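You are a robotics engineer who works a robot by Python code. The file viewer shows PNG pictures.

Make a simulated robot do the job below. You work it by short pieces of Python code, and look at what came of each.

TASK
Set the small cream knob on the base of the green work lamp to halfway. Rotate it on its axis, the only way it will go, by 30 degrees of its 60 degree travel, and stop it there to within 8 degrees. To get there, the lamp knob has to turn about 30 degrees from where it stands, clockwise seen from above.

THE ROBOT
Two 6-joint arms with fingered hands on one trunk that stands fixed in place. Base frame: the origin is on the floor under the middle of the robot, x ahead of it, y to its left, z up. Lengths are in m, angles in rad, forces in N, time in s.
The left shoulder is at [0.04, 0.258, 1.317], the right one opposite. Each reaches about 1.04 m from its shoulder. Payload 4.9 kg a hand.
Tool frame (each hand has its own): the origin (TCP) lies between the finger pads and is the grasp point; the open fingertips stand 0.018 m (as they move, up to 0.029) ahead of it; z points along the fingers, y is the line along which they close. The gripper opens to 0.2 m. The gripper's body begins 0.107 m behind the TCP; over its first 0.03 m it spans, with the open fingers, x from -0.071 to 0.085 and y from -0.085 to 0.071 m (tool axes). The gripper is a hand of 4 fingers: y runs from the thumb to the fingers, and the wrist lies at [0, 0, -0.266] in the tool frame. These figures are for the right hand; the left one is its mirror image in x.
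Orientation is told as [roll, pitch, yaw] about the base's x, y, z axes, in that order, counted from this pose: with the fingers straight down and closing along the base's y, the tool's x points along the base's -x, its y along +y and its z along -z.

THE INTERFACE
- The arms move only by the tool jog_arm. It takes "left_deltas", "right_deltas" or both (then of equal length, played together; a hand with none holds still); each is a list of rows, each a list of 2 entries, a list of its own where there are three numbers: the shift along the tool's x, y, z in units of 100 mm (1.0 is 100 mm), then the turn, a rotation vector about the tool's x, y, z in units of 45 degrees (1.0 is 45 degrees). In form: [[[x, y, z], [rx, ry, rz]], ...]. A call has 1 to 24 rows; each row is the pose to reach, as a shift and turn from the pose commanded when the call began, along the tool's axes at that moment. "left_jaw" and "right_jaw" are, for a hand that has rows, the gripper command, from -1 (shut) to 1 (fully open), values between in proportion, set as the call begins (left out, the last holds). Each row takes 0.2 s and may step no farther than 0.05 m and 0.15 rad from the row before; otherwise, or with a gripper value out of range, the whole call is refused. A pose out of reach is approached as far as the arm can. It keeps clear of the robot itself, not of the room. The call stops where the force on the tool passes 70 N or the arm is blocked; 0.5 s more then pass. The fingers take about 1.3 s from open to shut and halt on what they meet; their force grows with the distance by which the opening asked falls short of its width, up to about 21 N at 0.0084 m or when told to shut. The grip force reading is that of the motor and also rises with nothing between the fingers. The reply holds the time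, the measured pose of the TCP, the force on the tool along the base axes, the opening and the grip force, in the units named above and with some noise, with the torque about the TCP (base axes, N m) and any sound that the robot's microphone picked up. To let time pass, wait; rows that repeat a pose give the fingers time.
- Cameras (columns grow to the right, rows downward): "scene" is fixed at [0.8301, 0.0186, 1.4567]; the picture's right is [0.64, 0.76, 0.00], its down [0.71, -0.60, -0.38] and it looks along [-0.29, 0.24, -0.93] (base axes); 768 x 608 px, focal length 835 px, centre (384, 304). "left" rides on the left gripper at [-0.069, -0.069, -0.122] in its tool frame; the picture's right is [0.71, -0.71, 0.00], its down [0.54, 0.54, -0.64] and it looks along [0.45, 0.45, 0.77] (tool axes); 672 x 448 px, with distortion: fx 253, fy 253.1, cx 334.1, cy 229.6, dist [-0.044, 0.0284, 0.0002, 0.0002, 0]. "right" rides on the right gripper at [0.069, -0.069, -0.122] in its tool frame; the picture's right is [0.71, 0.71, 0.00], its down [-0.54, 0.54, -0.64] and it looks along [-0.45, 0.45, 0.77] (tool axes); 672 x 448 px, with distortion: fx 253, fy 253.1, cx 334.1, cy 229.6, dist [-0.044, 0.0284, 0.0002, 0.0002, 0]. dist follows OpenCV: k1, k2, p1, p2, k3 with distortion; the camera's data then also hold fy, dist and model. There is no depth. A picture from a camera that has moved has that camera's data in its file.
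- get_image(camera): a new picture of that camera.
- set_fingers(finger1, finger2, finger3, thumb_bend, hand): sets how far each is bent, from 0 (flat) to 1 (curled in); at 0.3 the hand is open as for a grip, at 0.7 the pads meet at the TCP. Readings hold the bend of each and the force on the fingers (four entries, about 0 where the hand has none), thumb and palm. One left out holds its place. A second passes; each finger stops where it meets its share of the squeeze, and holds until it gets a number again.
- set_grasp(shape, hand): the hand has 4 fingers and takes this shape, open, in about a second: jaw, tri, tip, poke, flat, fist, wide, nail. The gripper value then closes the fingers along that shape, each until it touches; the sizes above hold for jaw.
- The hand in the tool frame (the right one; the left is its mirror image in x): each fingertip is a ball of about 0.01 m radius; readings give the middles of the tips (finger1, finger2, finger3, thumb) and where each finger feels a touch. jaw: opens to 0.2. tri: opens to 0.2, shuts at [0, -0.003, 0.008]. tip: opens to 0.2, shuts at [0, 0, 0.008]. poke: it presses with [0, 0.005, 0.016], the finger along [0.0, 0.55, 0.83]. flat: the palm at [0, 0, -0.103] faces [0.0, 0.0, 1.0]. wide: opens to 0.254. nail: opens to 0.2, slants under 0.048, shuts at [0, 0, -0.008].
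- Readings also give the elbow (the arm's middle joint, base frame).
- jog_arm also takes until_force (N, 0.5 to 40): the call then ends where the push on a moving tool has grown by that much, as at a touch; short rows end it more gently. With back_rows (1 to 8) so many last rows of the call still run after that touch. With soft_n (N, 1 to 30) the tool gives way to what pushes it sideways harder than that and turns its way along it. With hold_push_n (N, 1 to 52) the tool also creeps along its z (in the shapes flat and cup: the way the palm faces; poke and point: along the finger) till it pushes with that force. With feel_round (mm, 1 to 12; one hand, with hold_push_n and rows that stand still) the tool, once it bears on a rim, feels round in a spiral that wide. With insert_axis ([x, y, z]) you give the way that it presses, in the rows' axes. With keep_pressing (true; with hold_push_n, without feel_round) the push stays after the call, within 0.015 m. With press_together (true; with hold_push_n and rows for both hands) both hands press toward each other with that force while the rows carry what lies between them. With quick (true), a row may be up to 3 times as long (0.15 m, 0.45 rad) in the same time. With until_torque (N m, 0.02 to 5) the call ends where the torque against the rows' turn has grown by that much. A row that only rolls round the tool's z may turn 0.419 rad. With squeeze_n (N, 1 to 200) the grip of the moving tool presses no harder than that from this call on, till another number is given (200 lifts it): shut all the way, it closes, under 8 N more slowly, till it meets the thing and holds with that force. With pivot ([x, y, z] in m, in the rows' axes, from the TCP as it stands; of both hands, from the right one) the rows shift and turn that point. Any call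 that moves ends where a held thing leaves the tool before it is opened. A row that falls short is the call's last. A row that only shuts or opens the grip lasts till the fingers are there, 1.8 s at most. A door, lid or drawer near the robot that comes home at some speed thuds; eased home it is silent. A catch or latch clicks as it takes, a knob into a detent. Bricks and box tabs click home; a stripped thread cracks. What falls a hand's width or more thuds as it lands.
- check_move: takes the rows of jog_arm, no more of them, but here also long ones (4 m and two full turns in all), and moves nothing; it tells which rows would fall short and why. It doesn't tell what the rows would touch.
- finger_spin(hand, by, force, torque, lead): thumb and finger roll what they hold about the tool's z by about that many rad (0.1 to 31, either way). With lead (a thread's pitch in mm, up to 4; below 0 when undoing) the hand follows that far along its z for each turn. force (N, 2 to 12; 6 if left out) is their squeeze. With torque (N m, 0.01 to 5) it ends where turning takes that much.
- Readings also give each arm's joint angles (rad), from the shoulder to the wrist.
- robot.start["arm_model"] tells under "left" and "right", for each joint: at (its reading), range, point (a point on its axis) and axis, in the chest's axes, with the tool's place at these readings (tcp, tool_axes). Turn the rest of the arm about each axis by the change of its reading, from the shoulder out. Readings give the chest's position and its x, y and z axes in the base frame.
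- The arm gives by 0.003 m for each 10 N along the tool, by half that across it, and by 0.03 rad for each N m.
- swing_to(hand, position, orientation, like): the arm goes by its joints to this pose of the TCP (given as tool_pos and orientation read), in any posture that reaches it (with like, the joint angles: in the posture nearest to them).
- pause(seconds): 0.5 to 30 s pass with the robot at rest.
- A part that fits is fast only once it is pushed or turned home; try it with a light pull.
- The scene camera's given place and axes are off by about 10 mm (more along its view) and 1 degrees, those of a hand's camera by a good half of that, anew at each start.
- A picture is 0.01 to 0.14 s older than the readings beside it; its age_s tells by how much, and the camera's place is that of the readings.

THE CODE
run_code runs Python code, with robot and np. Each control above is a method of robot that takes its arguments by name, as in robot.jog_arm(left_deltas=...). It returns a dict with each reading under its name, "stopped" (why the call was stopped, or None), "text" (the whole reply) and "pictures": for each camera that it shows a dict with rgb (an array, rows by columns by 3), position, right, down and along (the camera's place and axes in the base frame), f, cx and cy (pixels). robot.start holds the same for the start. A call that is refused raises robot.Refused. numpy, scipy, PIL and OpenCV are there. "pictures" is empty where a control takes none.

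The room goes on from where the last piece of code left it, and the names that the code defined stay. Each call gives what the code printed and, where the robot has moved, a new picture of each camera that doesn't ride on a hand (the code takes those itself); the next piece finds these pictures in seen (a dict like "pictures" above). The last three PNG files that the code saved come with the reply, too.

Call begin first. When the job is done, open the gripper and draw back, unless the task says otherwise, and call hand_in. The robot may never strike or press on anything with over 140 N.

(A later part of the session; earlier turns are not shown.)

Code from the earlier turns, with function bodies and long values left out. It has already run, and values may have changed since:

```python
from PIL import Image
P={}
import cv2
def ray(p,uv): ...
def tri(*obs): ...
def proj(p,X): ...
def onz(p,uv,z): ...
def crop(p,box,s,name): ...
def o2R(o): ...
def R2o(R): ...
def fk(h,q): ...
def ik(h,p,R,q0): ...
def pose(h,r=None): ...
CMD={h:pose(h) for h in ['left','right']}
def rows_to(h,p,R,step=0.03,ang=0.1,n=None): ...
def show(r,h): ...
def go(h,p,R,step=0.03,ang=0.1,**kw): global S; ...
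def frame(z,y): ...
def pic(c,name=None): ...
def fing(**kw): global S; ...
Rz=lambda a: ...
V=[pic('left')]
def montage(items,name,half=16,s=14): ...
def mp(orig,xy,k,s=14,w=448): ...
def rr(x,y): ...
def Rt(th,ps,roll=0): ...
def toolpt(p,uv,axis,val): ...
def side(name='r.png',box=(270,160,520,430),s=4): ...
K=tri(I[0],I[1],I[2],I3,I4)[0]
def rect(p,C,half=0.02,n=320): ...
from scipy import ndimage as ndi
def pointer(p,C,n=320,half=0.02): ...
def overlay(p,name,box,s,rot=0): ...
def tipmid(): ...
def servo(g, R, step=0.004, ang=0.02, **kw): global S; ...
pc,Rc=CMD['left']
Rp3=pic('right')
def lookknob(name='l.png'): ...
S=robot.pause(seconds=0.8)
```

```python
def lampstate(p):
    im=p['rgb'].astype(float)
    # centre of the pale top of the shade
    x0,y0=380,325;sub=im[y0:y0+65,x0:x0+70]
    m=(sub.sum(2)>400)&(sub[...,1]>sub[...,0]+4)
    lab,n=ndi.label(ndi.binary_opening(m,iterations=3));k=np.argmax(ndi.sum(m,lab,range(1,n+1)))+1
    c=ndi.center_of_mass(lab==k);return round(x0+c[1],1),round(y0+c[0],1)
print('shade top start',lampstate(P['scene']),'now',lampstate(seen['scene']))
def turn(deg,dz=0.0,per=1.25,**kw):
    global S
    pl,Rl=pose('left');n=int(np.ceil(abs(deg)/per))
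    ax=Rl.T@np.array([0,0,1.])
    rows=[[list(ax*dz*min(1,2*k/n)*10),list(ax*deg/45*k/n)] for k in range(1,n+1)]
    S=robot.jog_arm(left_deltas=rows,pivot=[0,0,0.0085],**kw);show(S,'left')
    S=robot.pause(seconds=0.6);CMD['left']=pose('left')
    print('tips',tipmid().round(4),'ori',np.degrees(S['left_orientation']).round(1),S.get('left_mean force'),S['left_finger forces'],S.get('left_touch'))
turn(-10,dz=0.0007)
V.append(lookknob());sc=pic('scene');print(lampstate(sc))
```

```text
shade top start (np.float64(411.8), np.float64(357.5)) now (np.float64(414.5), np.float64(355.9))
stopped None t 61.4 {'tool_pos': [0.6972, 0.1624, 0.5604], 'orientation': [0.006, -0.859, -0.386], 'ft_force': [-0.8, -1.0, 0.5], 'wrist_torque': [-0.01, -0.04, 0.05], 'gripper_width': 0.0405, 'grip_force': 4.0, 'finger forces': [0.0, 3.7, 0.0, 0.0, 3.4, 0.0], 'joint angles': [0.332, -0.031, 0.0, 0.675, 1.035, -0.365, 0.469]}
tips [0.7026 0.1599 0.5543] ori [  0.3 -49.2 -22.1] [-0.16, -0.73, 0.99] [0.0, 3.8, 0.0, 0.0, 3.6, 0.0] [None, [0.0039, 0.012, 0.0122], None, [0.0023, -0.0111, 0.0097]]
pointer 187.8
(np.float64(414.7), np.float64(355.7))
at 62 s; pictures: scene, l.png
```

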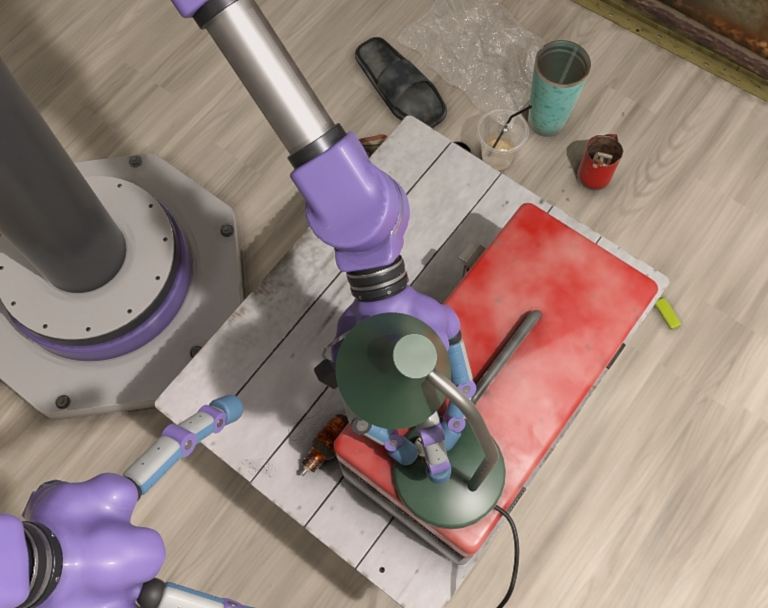

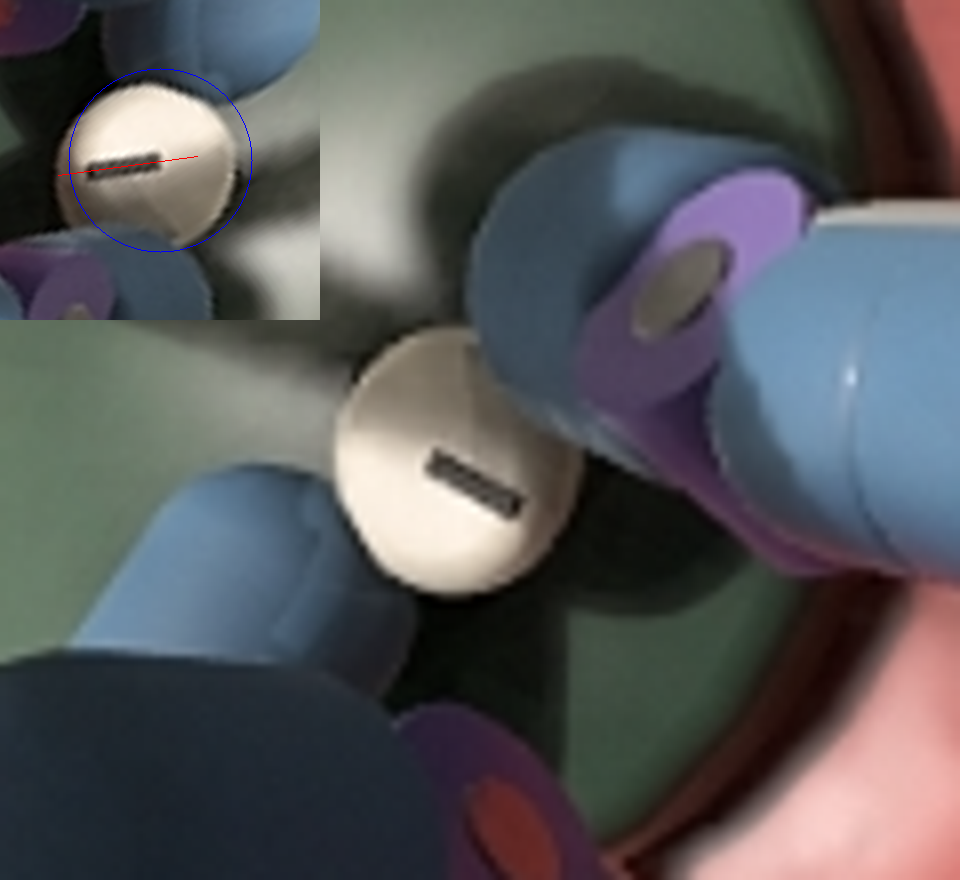

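```python
def wr(n=8):
    global S
    T=[];F=[]
    for i in range(n):
        S=robot.pause(seconds=0.5);T.append(S['left_wrist_torque']);F.append(S['left_mean force'])
    print('F',np.mean(F,0).round(2),'T',np.mean(T,0).round(3),'+-',(np.std(T,0)/n**.5).round(3),S['left_finger forces'],S['left_fingertips'],S.get('left_touch'))
wr()
V.append(lookknob())
Rp4=pic('right');crop(Rp4,(290,200,420,280),10,'r.png');Image.open('r.png').rotate(180).save('r.png')
a=np.array(Image.fromarray(P['scene']['rgb']).crop((380,400,520,540)).resize((700,700),Image.BICUBIC));b=np.array(Image.fromarray(sc['rgb']).crop((380,400,520,540)).resize((700,700),Image.BICUBIC))
Image.fromarray(np.hstack([a,b])).save('s.png')
```

```text
F [-0.2  -0.14  0.67] T [ 0.016 -0.008  0.018] +- [0.006 0.007 0.003] [0.0, 4.0, 0.0, 0.0, 3.2, 0.0] [[-0.052, -0.0006, 0.0086], [0.0018, 0.0179, 0.0078], [-0.0253, 0.0002, -0.056], [-0.0004, -0.0185, 0.0091]] [None, [0.0032, 0.0124, 0.0123], None, [0.0025, -0.0112, 0.0109]]
pointer 188.8
at 66 s; pictures: scene, l.png, r.png, s.png
```

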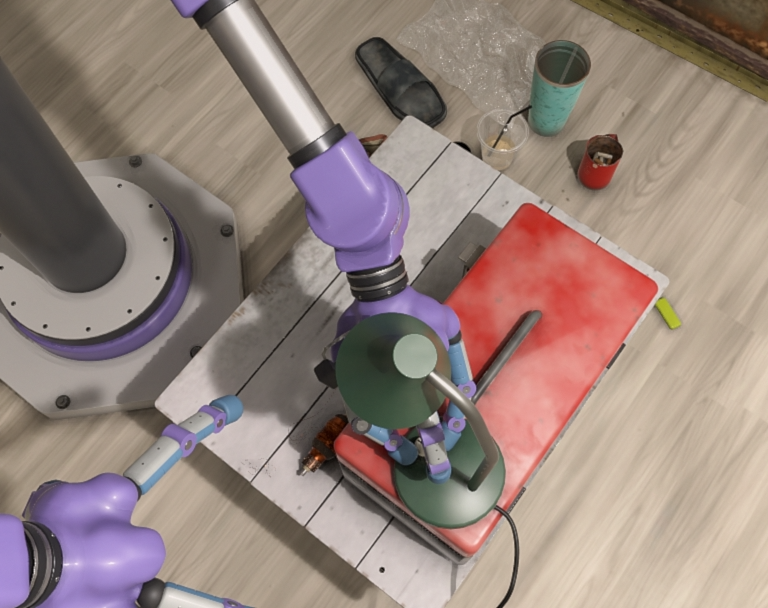

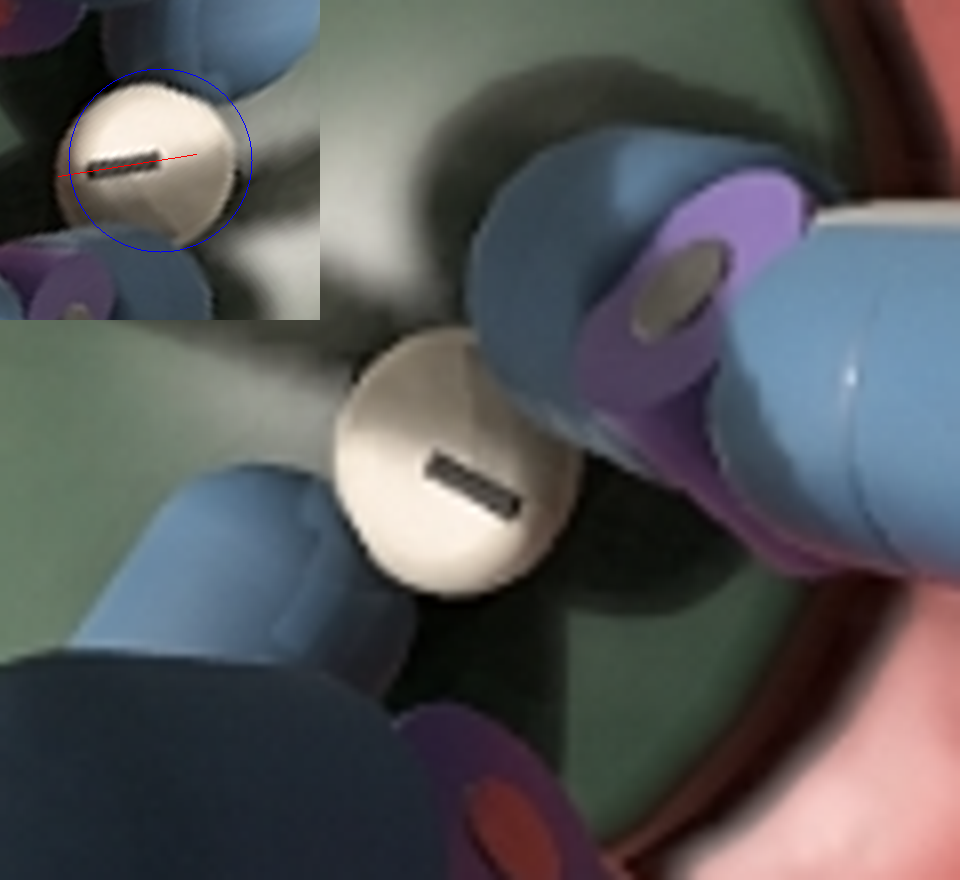

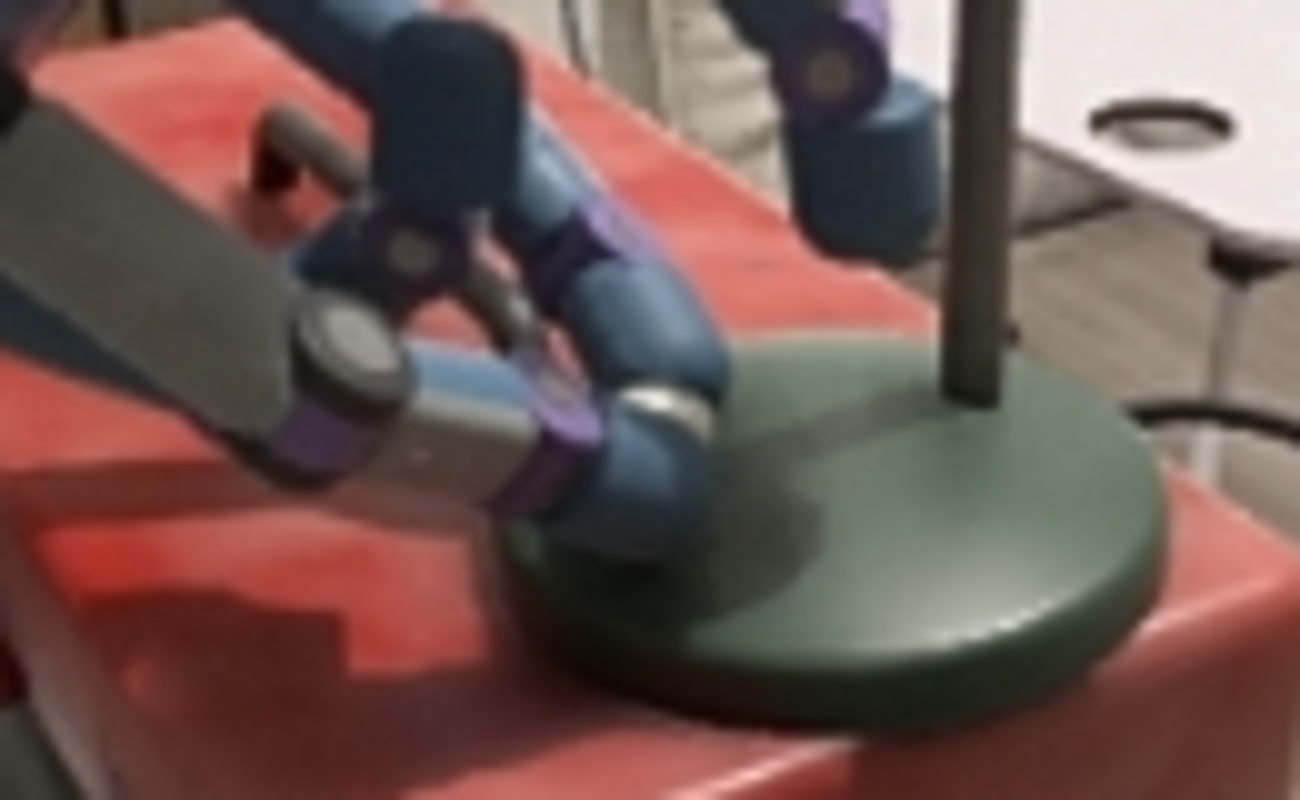

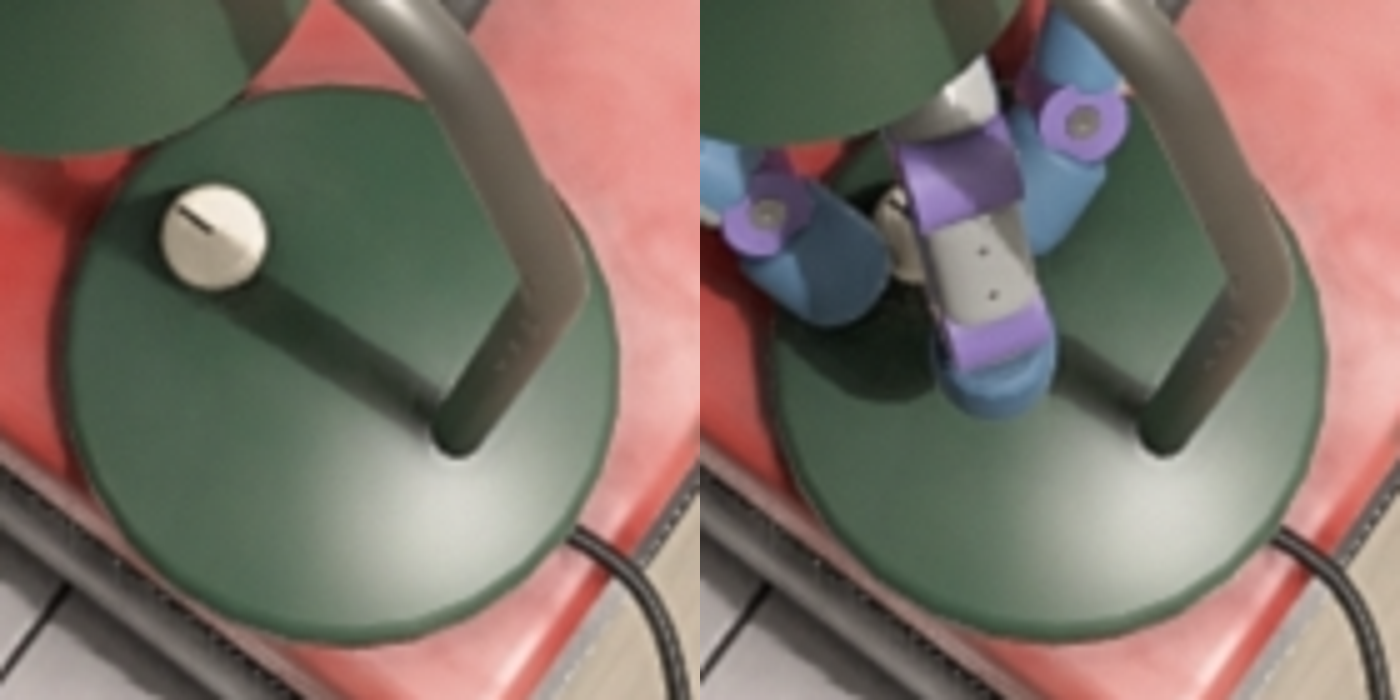

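```python
S=robot.jog_arm(left_deltas=[[[0,0,0],[0,0,0]]],squeeze_n=10)
fing(finger2=0.69,thumb_bend=0.69)
wr(3);lookknob()
turn(-10,dz=0.0003)
wr(4)
V.append(lookknob());sc=pic('scene');print(lampstate(sc))
```

```text
[0.53, 0.65, 1.0, 0.7] [[-0.052, -0.0006, 0.0086], [-0.0003, 0.0195, 0.0117], [-0.0253, 0.0002, -0.056], [-0.0001, -0.0163, 0.0109]] [0.0, 4.2, 0.0, 0.0, 6.5, 0.0] 0.0397 [-2.7, -1.6, 5.3] None
F [-3.34 -1.71  5.47] T [-0.03  -0.017 -0.047] +- [0.008 0.005 0.003] [0.1, 4.2, 0.0, 0.0, 6.5, 0.0] [[-0.052, -0.0006, 0.0086], [-0.0003, 0.0195, 0.0117], [-0.0253, 0.0002, -0.056], [-0.0001, -0.0163, 0.0109]] [None, [0.0029, 0.0118, 0.012], None, [0.003, -0.009, 0.0134]]
pointer 190.3
stopped None t 71.3 {'tool_pos': [0.6975, 0.1624, 0.5622], 'orientation': [0.012, -0.855, -0.565], 'ft_force': [-0.4, -2.0, 4.6], 'wrist_torque': [0.05, -0.08, -0.01], 'gripper_width': 0.0394, 'grip_force': 6.5, 'finger forces': [0.0, 7.7, 0.0, 0.0, 5.9, 0.1], 'joint angles': [0.4, 0.012, 0.0, 0.578, 1.288, -0.531, 0.208]}
tips [0.7059 0.1598 0.5549] ori [  0.6 -49.2 -32.5] [-1.94, -2.46, 5.31] [0.0, 9.1, 0.0, 0.1, 8.3, 0.0] [None, [0.0045, 0.0146, 0.0157], None, [0.003, -0.0085, 0.011]]
F [-1.69 -3.04  5.79] T [ 0.042 -0.057  0.02 ] +- [0.012 0.009 0.007] [0.1, 9.1, 0.0, 0.1, 8.1, 0.0] [[-0.052, -0.0006, 0.0086], [-0.0003, 0.0203, 0.0126], [-0.0253, 0.0002, -0.056], [0.0002, -0.0147, 0.0096]] [None, [0.0039, 0.0157, 0.0155], None, [0.0031, -0.0065, 0.0107]]
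pointer 178.6
(np.float64(418.2), np.float64(354.7))
at 74 s; pictures: scene, l.png
```

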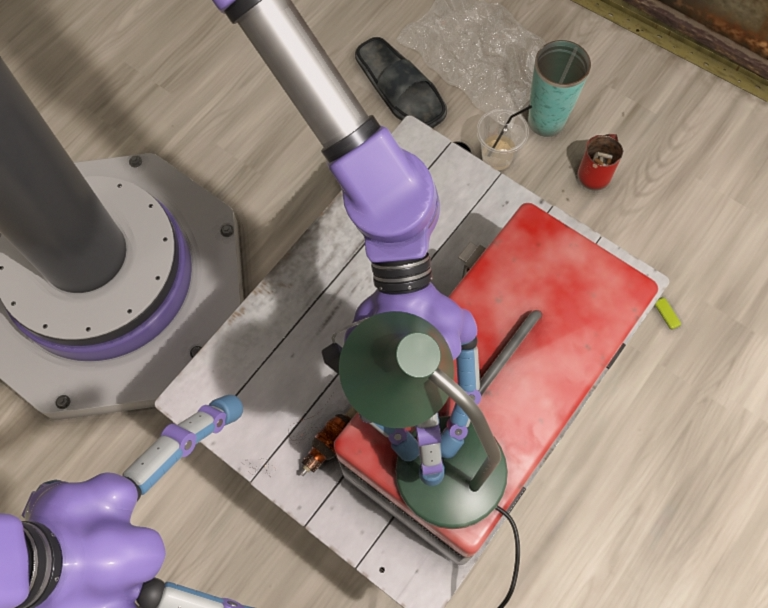

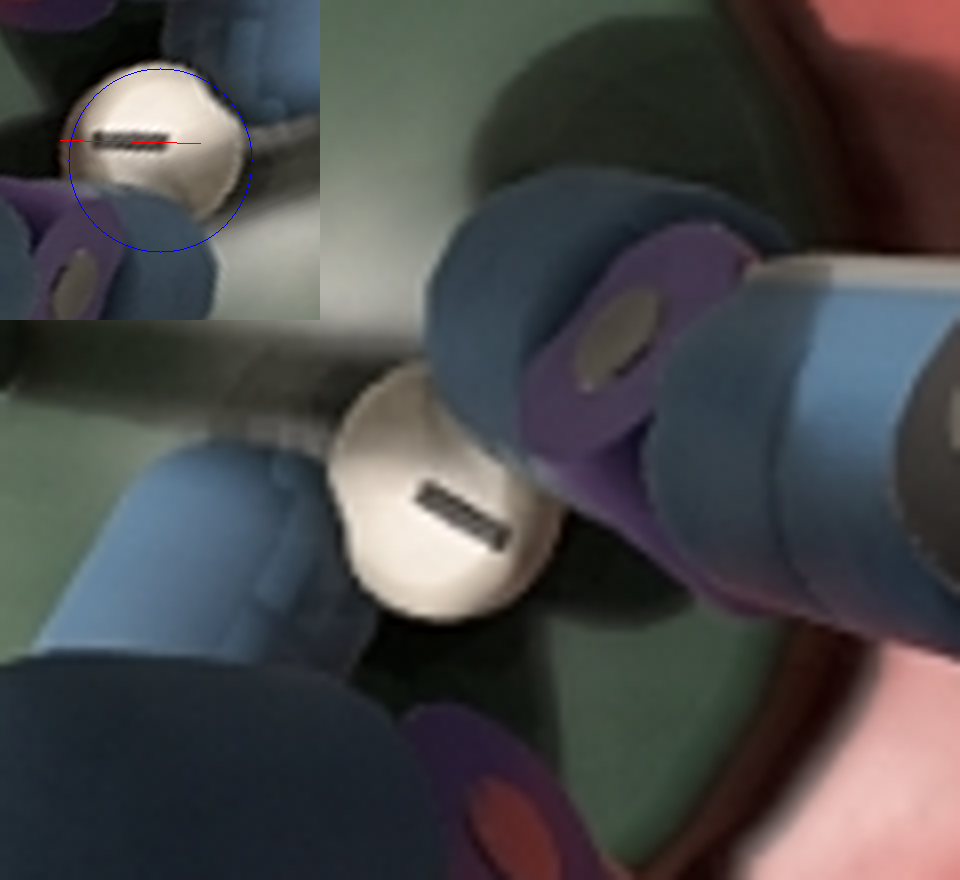

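```python
fing(finger2=0.62,thumb_bend=0.62)
fing(finger2=0.62,thumb_bend=0.62)
wr(2);lookknob('l0.png')
pl,Rl=pose('left');g=tipmid()
servo(g+[0,0,0.008],Rl,step=0.002)
servo(g+[0,0,0.008],Rt(49,-12),step=0.002,ang=0.035,until_force=3)
V.append(lookknob());sc=pic('scene');print(lampstate(sc))
```

```text
[0.53, 0.63, 1.0, 0.64] [[-0.052, -0.0006, 0.0086], [-0.0016, 0.0238, 0.0126], [-0.0253, 0.0002, -0.056], [0.0003, -0.0266, 0.0092]] [0.1, 4.4, 0.0, 0.1, 0.1, 0.0] 0.0442 [-1.2, -2.2, 3.7] None
[0.53, 0.62, 1.0, 0.62] [[-0.052, -0.0006, 0.0086], [-0.0013, 0.0267, 0.0117], [-0.0253, 0.0002, -0.056], [0.001, -0.03, 0.0085]] [0.1, 3.3, 0.0, 0.0, 0.1, 0.0] 0.0448 [0.1, -0.1, 2.4] None
F [-0.97  0.18  3.67] T [ 0.06  -0.075 -0.025] +- [0.021 0.004 0.004] [0.0, 4.4, 0.1, 0.0, 0.1, 0.0] [[-0.052, -0.0006, 0.0086], [-0.0008, 0.0261, 0.012], [-0.0253, 0.0002, -0.056], [0.001, -0.03, 0.0085]] [None, [0.0035, 0.0243, 0.0233], None, None]
pointer 178.5
stopped None t 79.3 {'tool_pos': [0.6982, 0.1601, 0.5674], 'orientation': [0.015, -0.858, -0.567], 'ft_force': [0.0, 0.7, -0.1], 'wrist_torque': [-0.04, 0.04, -0.02], 'gripper_width': 0.0448, 'grip_force': 0.1, 'finger forces': [0.0, 0.0, 0.0, 0.1, 0.0, 0.0], 'joint angles': [0.379, 0.01, 0.0, 0.623, 1.246, -0.543, 0.26]}
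tips [0.7055 0.1575 0.5599] ori [  1.1 -49.  -32.7] [-0.8, 0.1, 0.8] [0.0, 0.1, 0.0, 0.0, 0.0, 0.1]
stopped None t 82.8 {'tool_pos': [0.6986, 0.1606, 0.5665], 'orientation': [-0.005, -0.852, -0.206], 'ft_force': [-0.6, 0.5, 0.3], 'wrist_torque': [0.0, 0.03, -0.03], 'gripper_width': 0.0448, 'grip_force': 0.1, 'finger forces': [0.1, 0.0, 0.0, 0.0, 0.0, 0.0], 'joint angles': [0.288, -0.08, 0.0, 0.75, 0.501, -0.255, 1.03]}
tips [0.7043 0.1596 0.5604] ori [ -0.3 -48.9 -11.9] [-0.3, -0.5, 0.5] [0.0, 0.0, 0.1, 0.0, 0.1, 0.1]
pointer 179.0
(np.float64(418.0), np.float64(354.9))
at 83 s; pictures: scene, l0.png, l.png
```

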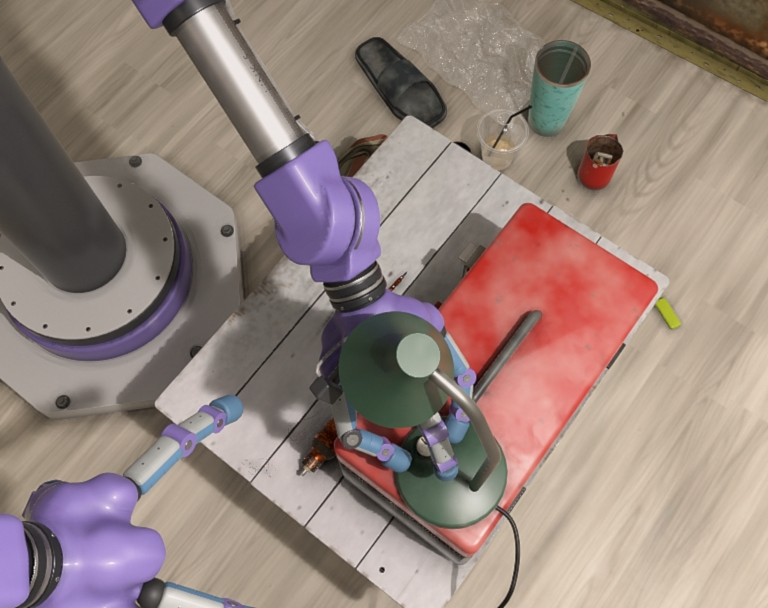

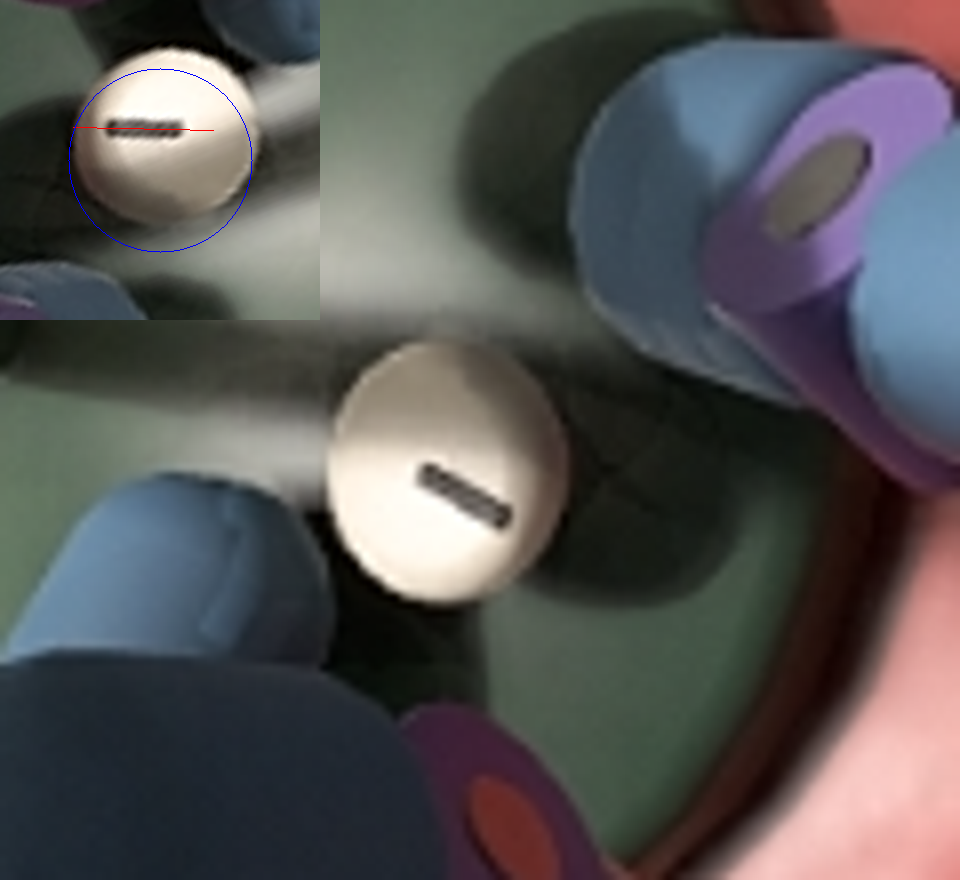

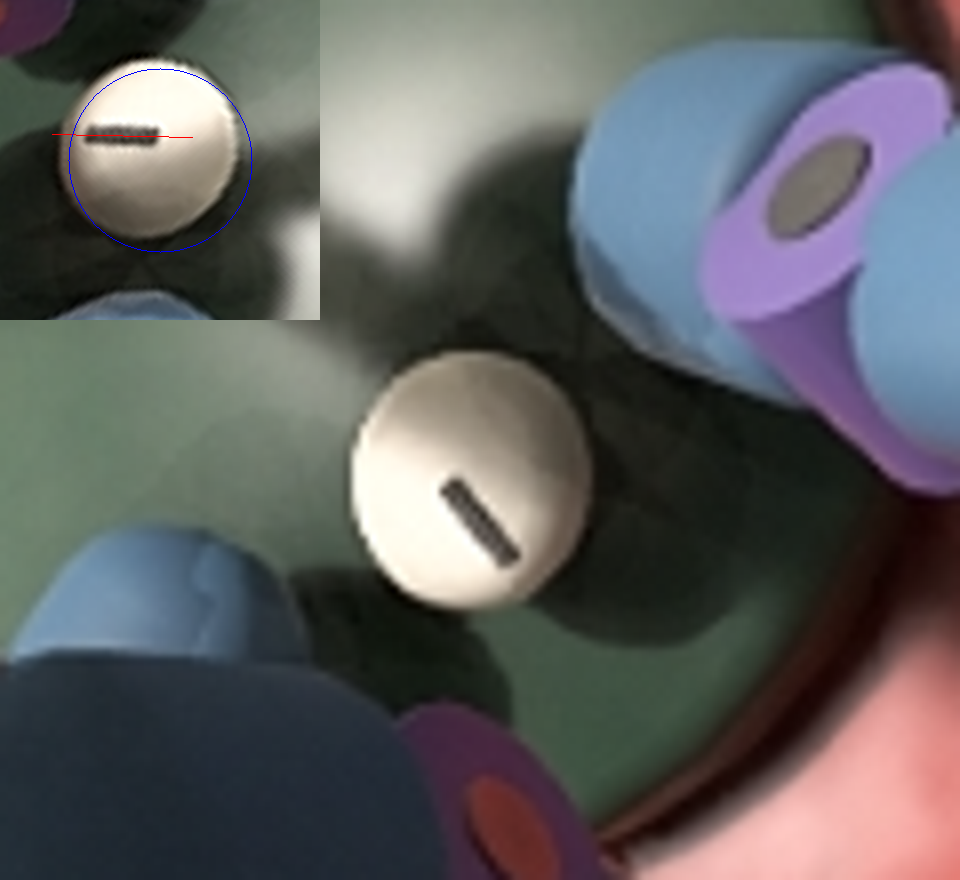

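```python
def track(p0,p1,uv,h=9,srch=12,up=8):
    def g(p,u,v,r): return cv2.resize(p['rgb'][v-r:v+r,u-r:u+r].astype(np.float32),None,fx=up,fy=up,interpolation=cv2.INTER_CUBIC)
    u,v=uv;m=cv2.matchTemplate(g(p1,u,v,h+srch),g(p0,u,v,h),cv2.TM_CCOEFF_NORMED)
    _,mx,_,l=cv2.minMaxLoc(m);return np.array(l)/up-srch,mx
FE=[((471,487),0.538,8),((412,357),0.825,25),((492,455),0.72,9)]
def lampyaw(p1):
    A=[];B=[]
    for uv,z,h in FE:
        d,mx=track(P['scene'],p1,uv,h);A.append(onz(p1,uv,z)[:2]);B.append(onz(p1,np.array(uv)+d,z)[:2]);print(uv,d,round(mx,2),((B[-1]-A[-1])*1000).round(1))
    A=np.array(A);B=np.array(B);a=A-A.mean(0);b=B-B.mean(0)
    yaw=np.degrees(np.arctan2((a[:,0]*b[:,1]-a[:,1]*b[:,0]).sum(),(a*b).sum()));print('lamp yaw',round(yaw,2));return yaw
ly=lampyaw(sc)
print('knob turned so far',192.2+ly-179.0)
# cap centre relative to the finger tips, by the camera fixed in the tool
CP=np.array([-0.0678,-0.0685,-0.1227]);CA=np.array([0.4552,0.4539,0.7661]);CR=np.array([0.7073,-0.7069,-0.0014]);CD=np.cross(CA,CR)
def toolcam(p):
    pl,Rl=pose('left');q=dict(p);q.update(position=pl+Rl@CP,along=Rl@CA,right=Rl@CR,down=Rl@CD);return q
c=(280+471/8-.5,160+480/8-.5)
for z in [0.549,0.552,0.555]: print(onz(toolcam(V[-1]),c,z).round(4))
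```

```text
(471, 487) [2.875 0.   ] 1.0 [2.  2.4]
(412, 357) [ 6.  -2.5] 0.98 [1.5 5. ]
(492, 455) [ 3.5   -0.375] 0.99 [1.8 2.6]
lamp yaw -1.6
knob turned so far 11.602226803603202
[0.7044 0.164  0.549 ]
[0.7031 0.1628 0.552 ]
[0.7017 0.1616 0.555 ]
at 83 s; pictures: none, as the robot has not moved
```

```python
K=np.array([0.7033,0.163,0.555])
servo(np.array([0.7025,0.163,0.5550]),Rt(49,-11),step=0.0015,until_force=2.5)
S=robot.jog_arm(left_deltas=[[[0,0,0],[0,0,0]]],squeeze_n=8)
fing(finger2=0.65,thumb_bend=0.65)
lookknob('l0.png')
for b in [0.662,0.672,0.682]:
    fing(finger2=b,thumb_bend=b);print('    touch',S.get('left_touch'))
wr(3)
V.append(lookknob());sc=pic('scene');print(lampstate(sc))
```

```text
stopped None t 85.2 {'tool_pos': [0.6934, 0.1631, 0.5599], 'orientation': [0.004, -0.86, -0.195], 'ft_force': [0.9, 0.0, -0.5], 'wrist_torque': [0.02, 0.02, 0.01], 'gripper_width': 0.0448, 'grip_force': 0.0, 'finger forces': [0.1, 0.0, 0.1, 0.0, 0.1, 0.0], 'joint angles': [0.284, -0.082, 0.0, 0.735, 0.456, -0.22, 1.059]}
tips [0.699  0.1623 0.5541] ori [  0.2 -49.3 -11.2] [0.1, 0.3, -0.5] [0.1, 0.1, 0.0, 0.0, 0.0, 0.1]
[0.53, 0.64, 1.0, 0.65] [[-0.052, -0.0006, 0.0086], [0.0002, 0.0238, 0.0085], [-0.0253, 0.0002, -0.056], [0.0004, -0.0234, 0.0079]] [0.0, 0.1, 0.1, 0.0, 0.0, 0.1] 0.0417 [1.0, 0.0, -0.5] None
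pointer 178.4
[0.53, 0.66, 1.0, 0.66] [[-0.052, -0.0006, 0.0086], [0.0004, 0.0197, 0.0084], [-0.0253, 0.0002, -0.056], [0.0, -0.0188, 0.0077]] [0.1, 0.1, 0.1, 0.0, 1.6, 0.1] 0.0404 [-0.3, -0.6, -0.8] None
    touch [None, None, None, [0.0014, -0.0111, 0.011]]
[0.53, 0.66, 1.0, 0.67] [[-0.052, -0.0006, 0.0086], [-0.0001, 0.0184, 0.0092], [-0.0253, 0.0002, -0.056], [-0.0001, -0.0177, 0.0094]] [0.1, 2.7, 0.0, 0.1, 4.8, 0.0] 0.0403 [-1.1, -2.4, 1.9] None
    touch [None, [0.0009, 0.0109, 0.0122], None, [0.0009, -0.0102, 0.0127]]
[0.53, 0.65, 1.0, 0.68] [[-0.052, -0.0006, 0.0086], [-0.0013, 0.0199, 0.0114], [-0.0253, 0.0002, -0.056], [0.0, -0.015, 0.0084]] [0.1, 4.6, 0.0, 0.0, 5.8, 0.1] 0.0397 [-1.3, -2.2, 2.6] None
    touch [None, [0.0001, 0.0123, 0.0133], None, [0.0024, -0.009, 0.0114]]
F [-0.7  -2.02  2.47] T [-0.013 -0.007 -0.02 ] +- [0.003 0.007 0.009] [0.0, 4.7, 0.0, 0.0, 5.7, 0.0] [[-0.052, -0.0006, 0.0086], [-0.0013, 0.0199, 0.0114], [-0.0253, 0.0002, -0.056], [0.0, -0.015, 0.0084]] [None, [-0.0002, 0.0129, 0.0128], None, [0.0008, -0.0097, 0.0123]]
pointer 173.3
(np.float64(421.5), np.float64(354.6))
at 92 s; pictures: scene, l0.png, l.png
```

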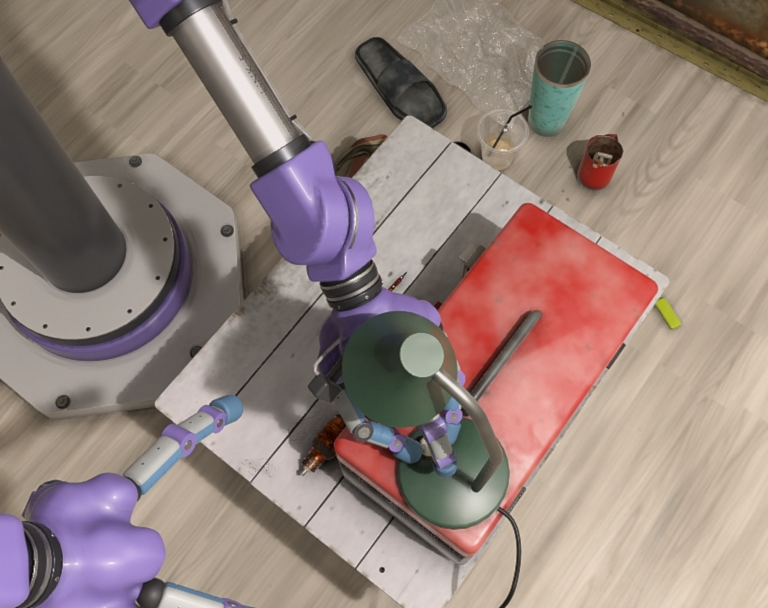

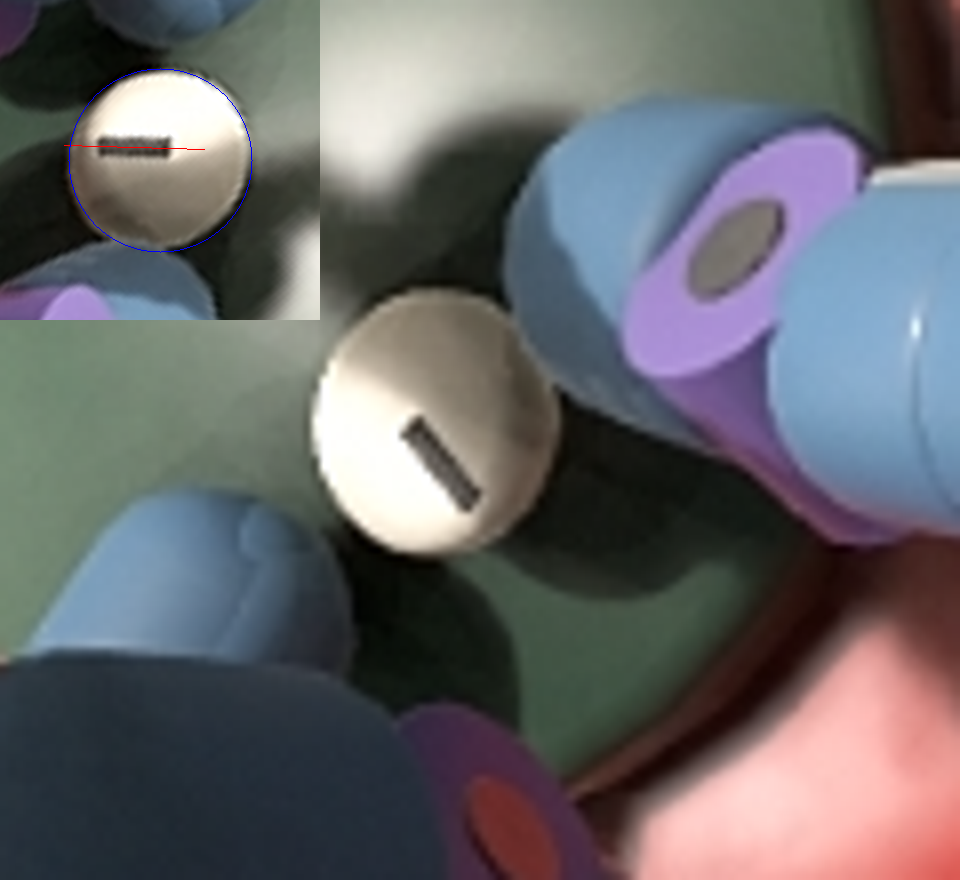

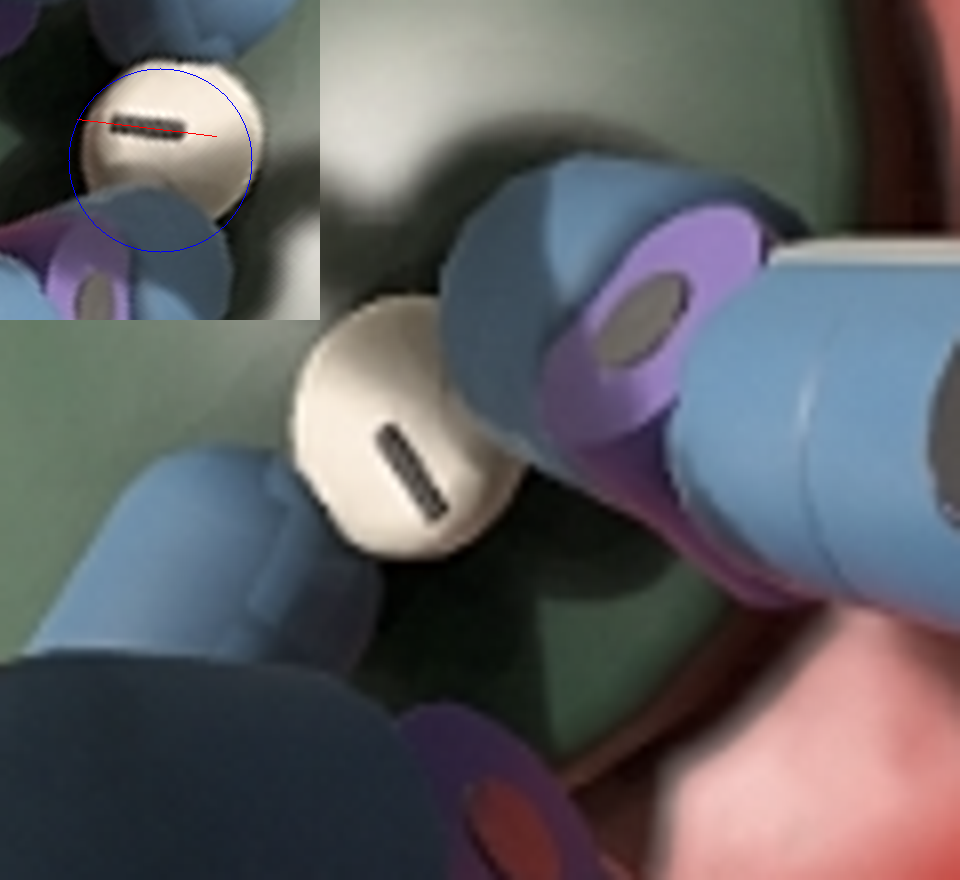

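```python
def turn(deg,piv,dz=0.0,per=1.25,**kw):
    global S
    pl,Rl=pose('left');n=int(np.ceil(abs(deg)/per))
    ax=Rl.T@np.array([0,0,1.])
    rows=[[list(ax*dz*min(1,2*k/n)*10),list(ax*deg/45*k/n)] for k in range(1,n+1)]
    S=robot.jog_arm(left_deltas=rows,pivot=list(piv),**kw);show(S,'left')
    S=robot.pause(seconds=0.6);CMD['left']=pose('left')
    print('tips',tipmid().round(4),'ori',np.degrees(S['left_orientation']).round(1),S.get('left_mean force'),S['left_finger forces'],S.get('left_touch'))
K=np.array([0.7055,0.166,0.555])
turn(-10,(0,0.002,0.012),dz=0.0003)
wr(2)
V.append(lookknob());sc=pic('scene');ly=lampyaw(sc);print('turned',192.2+ly-pointer(V[-1],K)[0])
```

```text
stopped None t 94.3 {'tool_pos': [0.6951, 0.1654, 0.5591], 'orientation': [0.001, -0.861, -0.364], 'ft_force': [-0.7, -1.6, 2.5], 'wrist_torque': [-0.03, -0.05, 0.0], 'gripper_width': 0.0397, 'grip_force': 5.1, 'finger forces': [0.1, 4.2, 0.1, 0.0, 6.1, 0.0], 'joint angles': [0.316, -0.03, 0.0, 0.695, 1.025, -0.358, 0.492]}
tips [0.7028 0.1643 0.5538] ori [  0.1 -49.3 -20.9] [-0.07, -2.38, 2.56] [0.0, 4.4, 0.1, 0.0, 6.3, 0.1] [None, [-0.0002, 0.0131, 0.0128], None, [0.0009, -0.0093, 0.0114]]
F [-0.5  -2.22  2.66] T [-0.035 -0.02   0.005] +- [0.011 0.007 0.011] [0.1, 4.2, 0.0, 0.1, 6.1, 0.1] [[-0.052, -0.0006, 0.0086], [-0.0014, 0.0199, 0.0101], [-0.0253, 0.0002, -0.056], [0.0, -0.0162, 0.0085]] [None, [0.0001, 0.0125, 0.0127], None, [0.0004, -0.0093, 0.0114]]
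pointer 162.9
(471, 487) [4.875 0.75 ] 1.0 [4.  3.5]
(412, 357) [ 9.75 -2.75] 0.98 [3.3 7.4]
(492, 455) [6.    0.625] 0.98 [3.8 3.7]
lamp yaw -2.44
turned 26.81279887855223
at 96 s; pictures: scene, l.png
```

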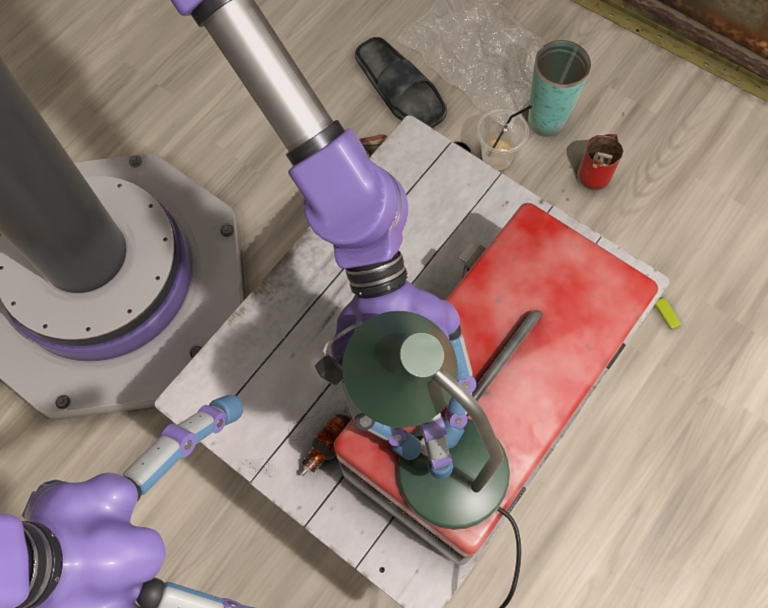

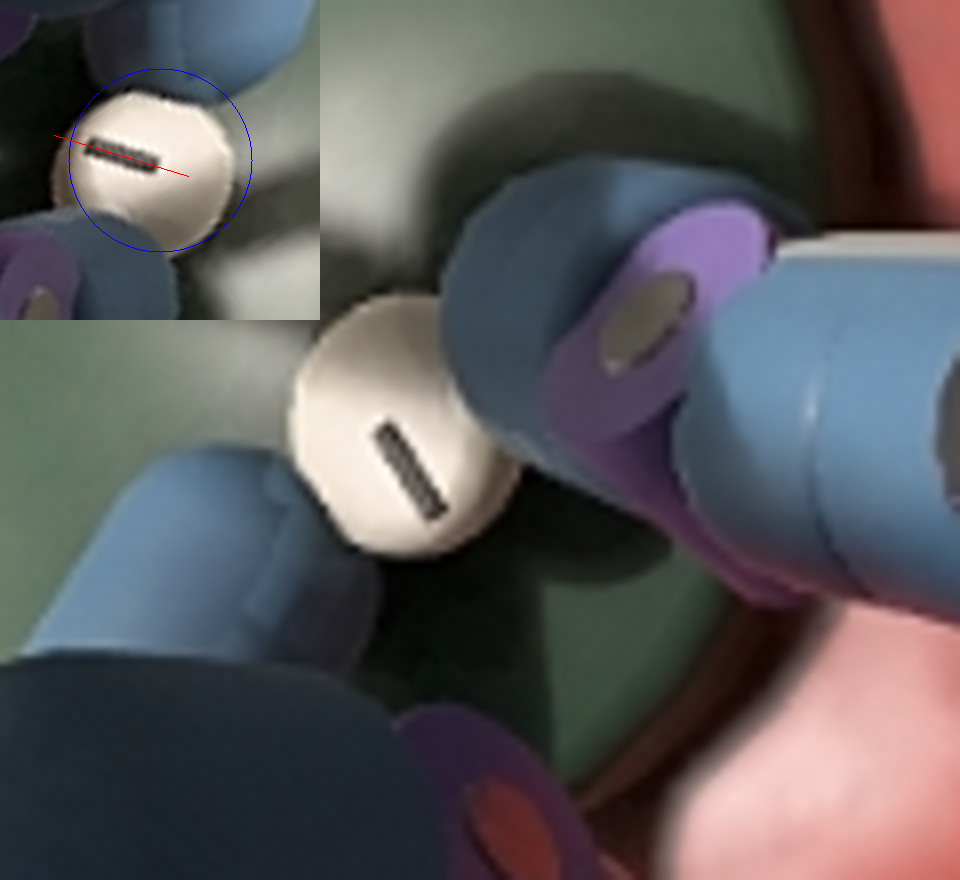

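```python
turn(-3.5,(0,0.002,0.012),per=0.9)
lookknob()
for b in [0.665,0.65,0.62,0.61]:
    fing(finger2=min(b,0.655),thumb_bend=b)
wr(1)
V.append(lookknob());sc=pic('scene');ly=lampyaw(sc);print('turned',192.2+ly-pointer(V[-1],K)[0])
```

```text
stopped None t 97.0 {'tool_pos': [0.6944, 0.1656, 0.56], 'orientation': [0.006, -0.855, -0.426], 'ft_force': [-0.7, -0.7, 1.8], 'wrist_torque': [0.02, 0.03, -0.01], 'gripper_width': 0.0393, 'grip_force': 4.7, 'finger forces': [0.0, 4.9, 0.0, 0.1, 4.9, 0.0], 'joint angles': [0.332, -0.016, 0.0, 0.675, 1.1, -0.414, 0.415]}
tips [0.7022 0.1652 0.5545] ori [  0.3 -49.  -24.4] [-0.53, -0.06, 2.31] [0.0, 5.0, 0.0, 0.0, 5.0, 0.1] [None, [0.0003, 0.0133, 0.0129], None, [0.001, -0.0074, 0.0114]]
pointer 161.0
[0.53, 0.64, 1.0, 0.66] [[-0.052, -0.0006, 0.0086], [-0.0012, 0.0237, 0.0092], [-0.0253, 0.0002, -0.056], [0.0, -0.0204, 0.0089]] [0.1, 0.0, 0.0, 0.0, 0.0, 0.0] 0.041 [-0.3, -0.8, -0.2] None
[0.53, 0.65, 1.0, 0.65] [[-0.052, -0.0006, 0.0086], [0.0001, 0.0231, 0.0091], [-0.0253, 0.0002, -0.056], [-0.0004, -0.0238, 0.0083]] [0.1, 0.1, 0.0, 0.1, 0.0, 0.1] 0.0418 [0.6, 1.3, -0.9] None
[0.53, 0.62, 1.0, 0.62] [[-0.052, -0.0006, 0.0086], [0.0, 0.0296, 0.0082], [-0.0253, 0.0002, -0.056], [-0.0001, -0.0299, 0.0075]] [0.0, 0.0, 0.0, 0.0, 0.0, 0.0] 0.045 [0.1, -0.1, 0.0] None
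[0.53, 0.61, 1.0, 0.61] [[-0.052, -0.0006, 0.0086], [0.0007, 0.0318, 0.0093], [-0.0253, 0.0002, -0.056], [0.0002, -0.0322, 0.0081]] [0.1, 0.0, 0.0, 0.0, 0.1, 0.0] 0.0464 [0.0, -0.1, 0.6] None
F [-0.18 -0.04 -0.11] T [0.01 0.   0.  ] +- [0. 0. 0.] [0.1, 0.0, 0.0, 0.0, 0.1, 0.1] [[-0.052, -0.0006, 0.0086], [0.0007, 0.0318, 0.0093], [-0.0253, 0.0002, -0.056], [0.0002, -0.0322, 0.0081]] None
pointer 160.3
(471, 487) [5.25 0.75] 1.0 [4.3 3.8]
(412, 357) [10.625 -3.125] 0.97 [3.5 8.2]
(492, 455) [6.5  0.75] 0.98 [4.2 4. ]
lamp yaw -2.73
turned 29.147613419130863
at 103 s; pictures: scene, l.png
```

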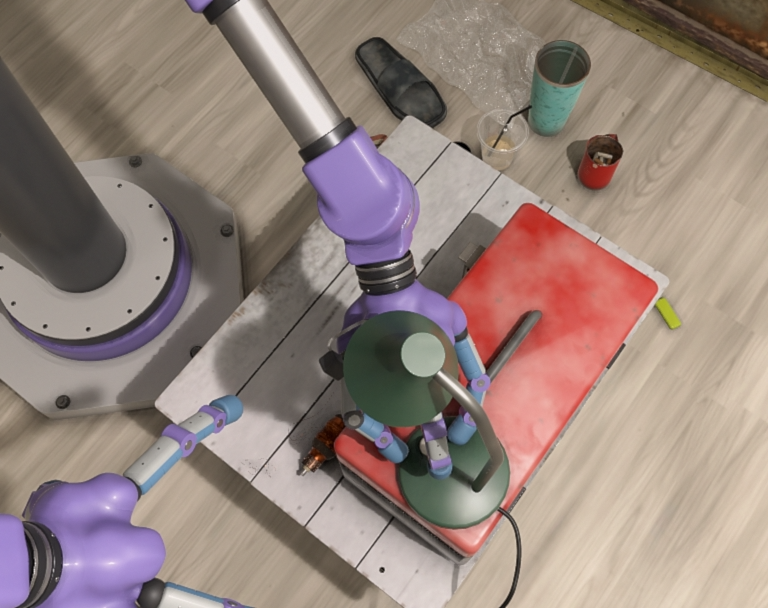

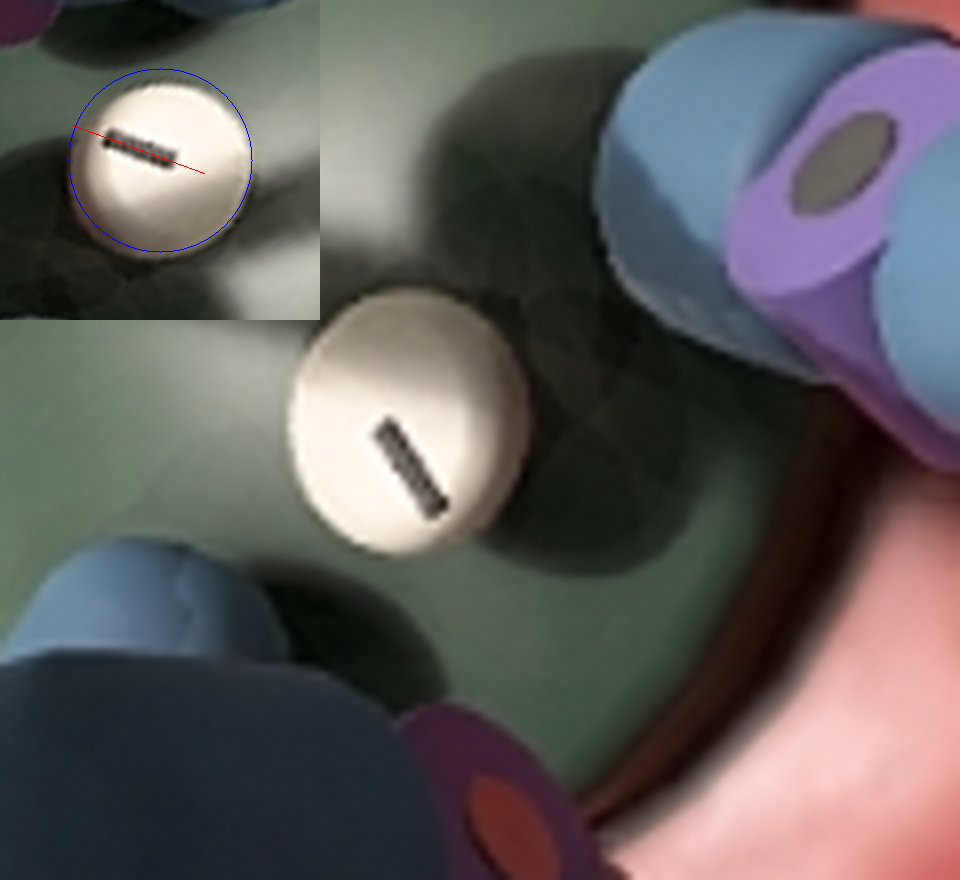

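```python
CMD['left']=pose('left');pl,Rl=CMD['left']
go('left',pl+[0,0,0.016],Rl,0.003,until_force=4)
assert not S['stopped']
hd=Rl[:,2]*[1,1,0];hd/=np.linalg.norm(hd)
go('left',CMD['left'][0]-0.13*hd,Rl,0.01,until_force=4)
assert not S['stopped']
S=robot.pause(seconds=0.6)
V.append(pic('left'));Rp5=side()
print(pointer(V[-1],K)[0])
```

```text
stopped None t 104.2 {'tool_pos': [0.6952, 0.167, 0.5753], 'orientation': [0.005, -0.855, -0.426], 'ft_force': [0.1, 0.4, 0.5], 'wrist_torque': [0.0, -0.04, -0.02], 'gripper_width': 0.0464, 'grip_force': 0.0, 'finger forces': [0.0, 0.1, 0.0, 0.0, 0.1, 0.0], 'joint angles': [0.291, -0.016, 0.0, 0.782, 0.979, -0.461, 0.569]}
stopped None t 109.8 {'tool_pos': [0.5764, 0.2188, 0.5775], 'orientation': [0.003, -0.855, -0.426], 'ft_force': [0.1, -0.4, 0.4], 'wrist_torque': [-0.02, -0.01, 0.04], 'gripper_width': 0.0464, 'grip_force': 0.1, 'finger forces': [0.0, 0.0, 0.0, 0.0, 0.1, 0.0], 'joint angles': [-0.079, 0.079, 0.0, 1.227, 1.019, -0.553, 0.67]}
159.9993788546825
at 110 s; pictures: scene, r.png
```

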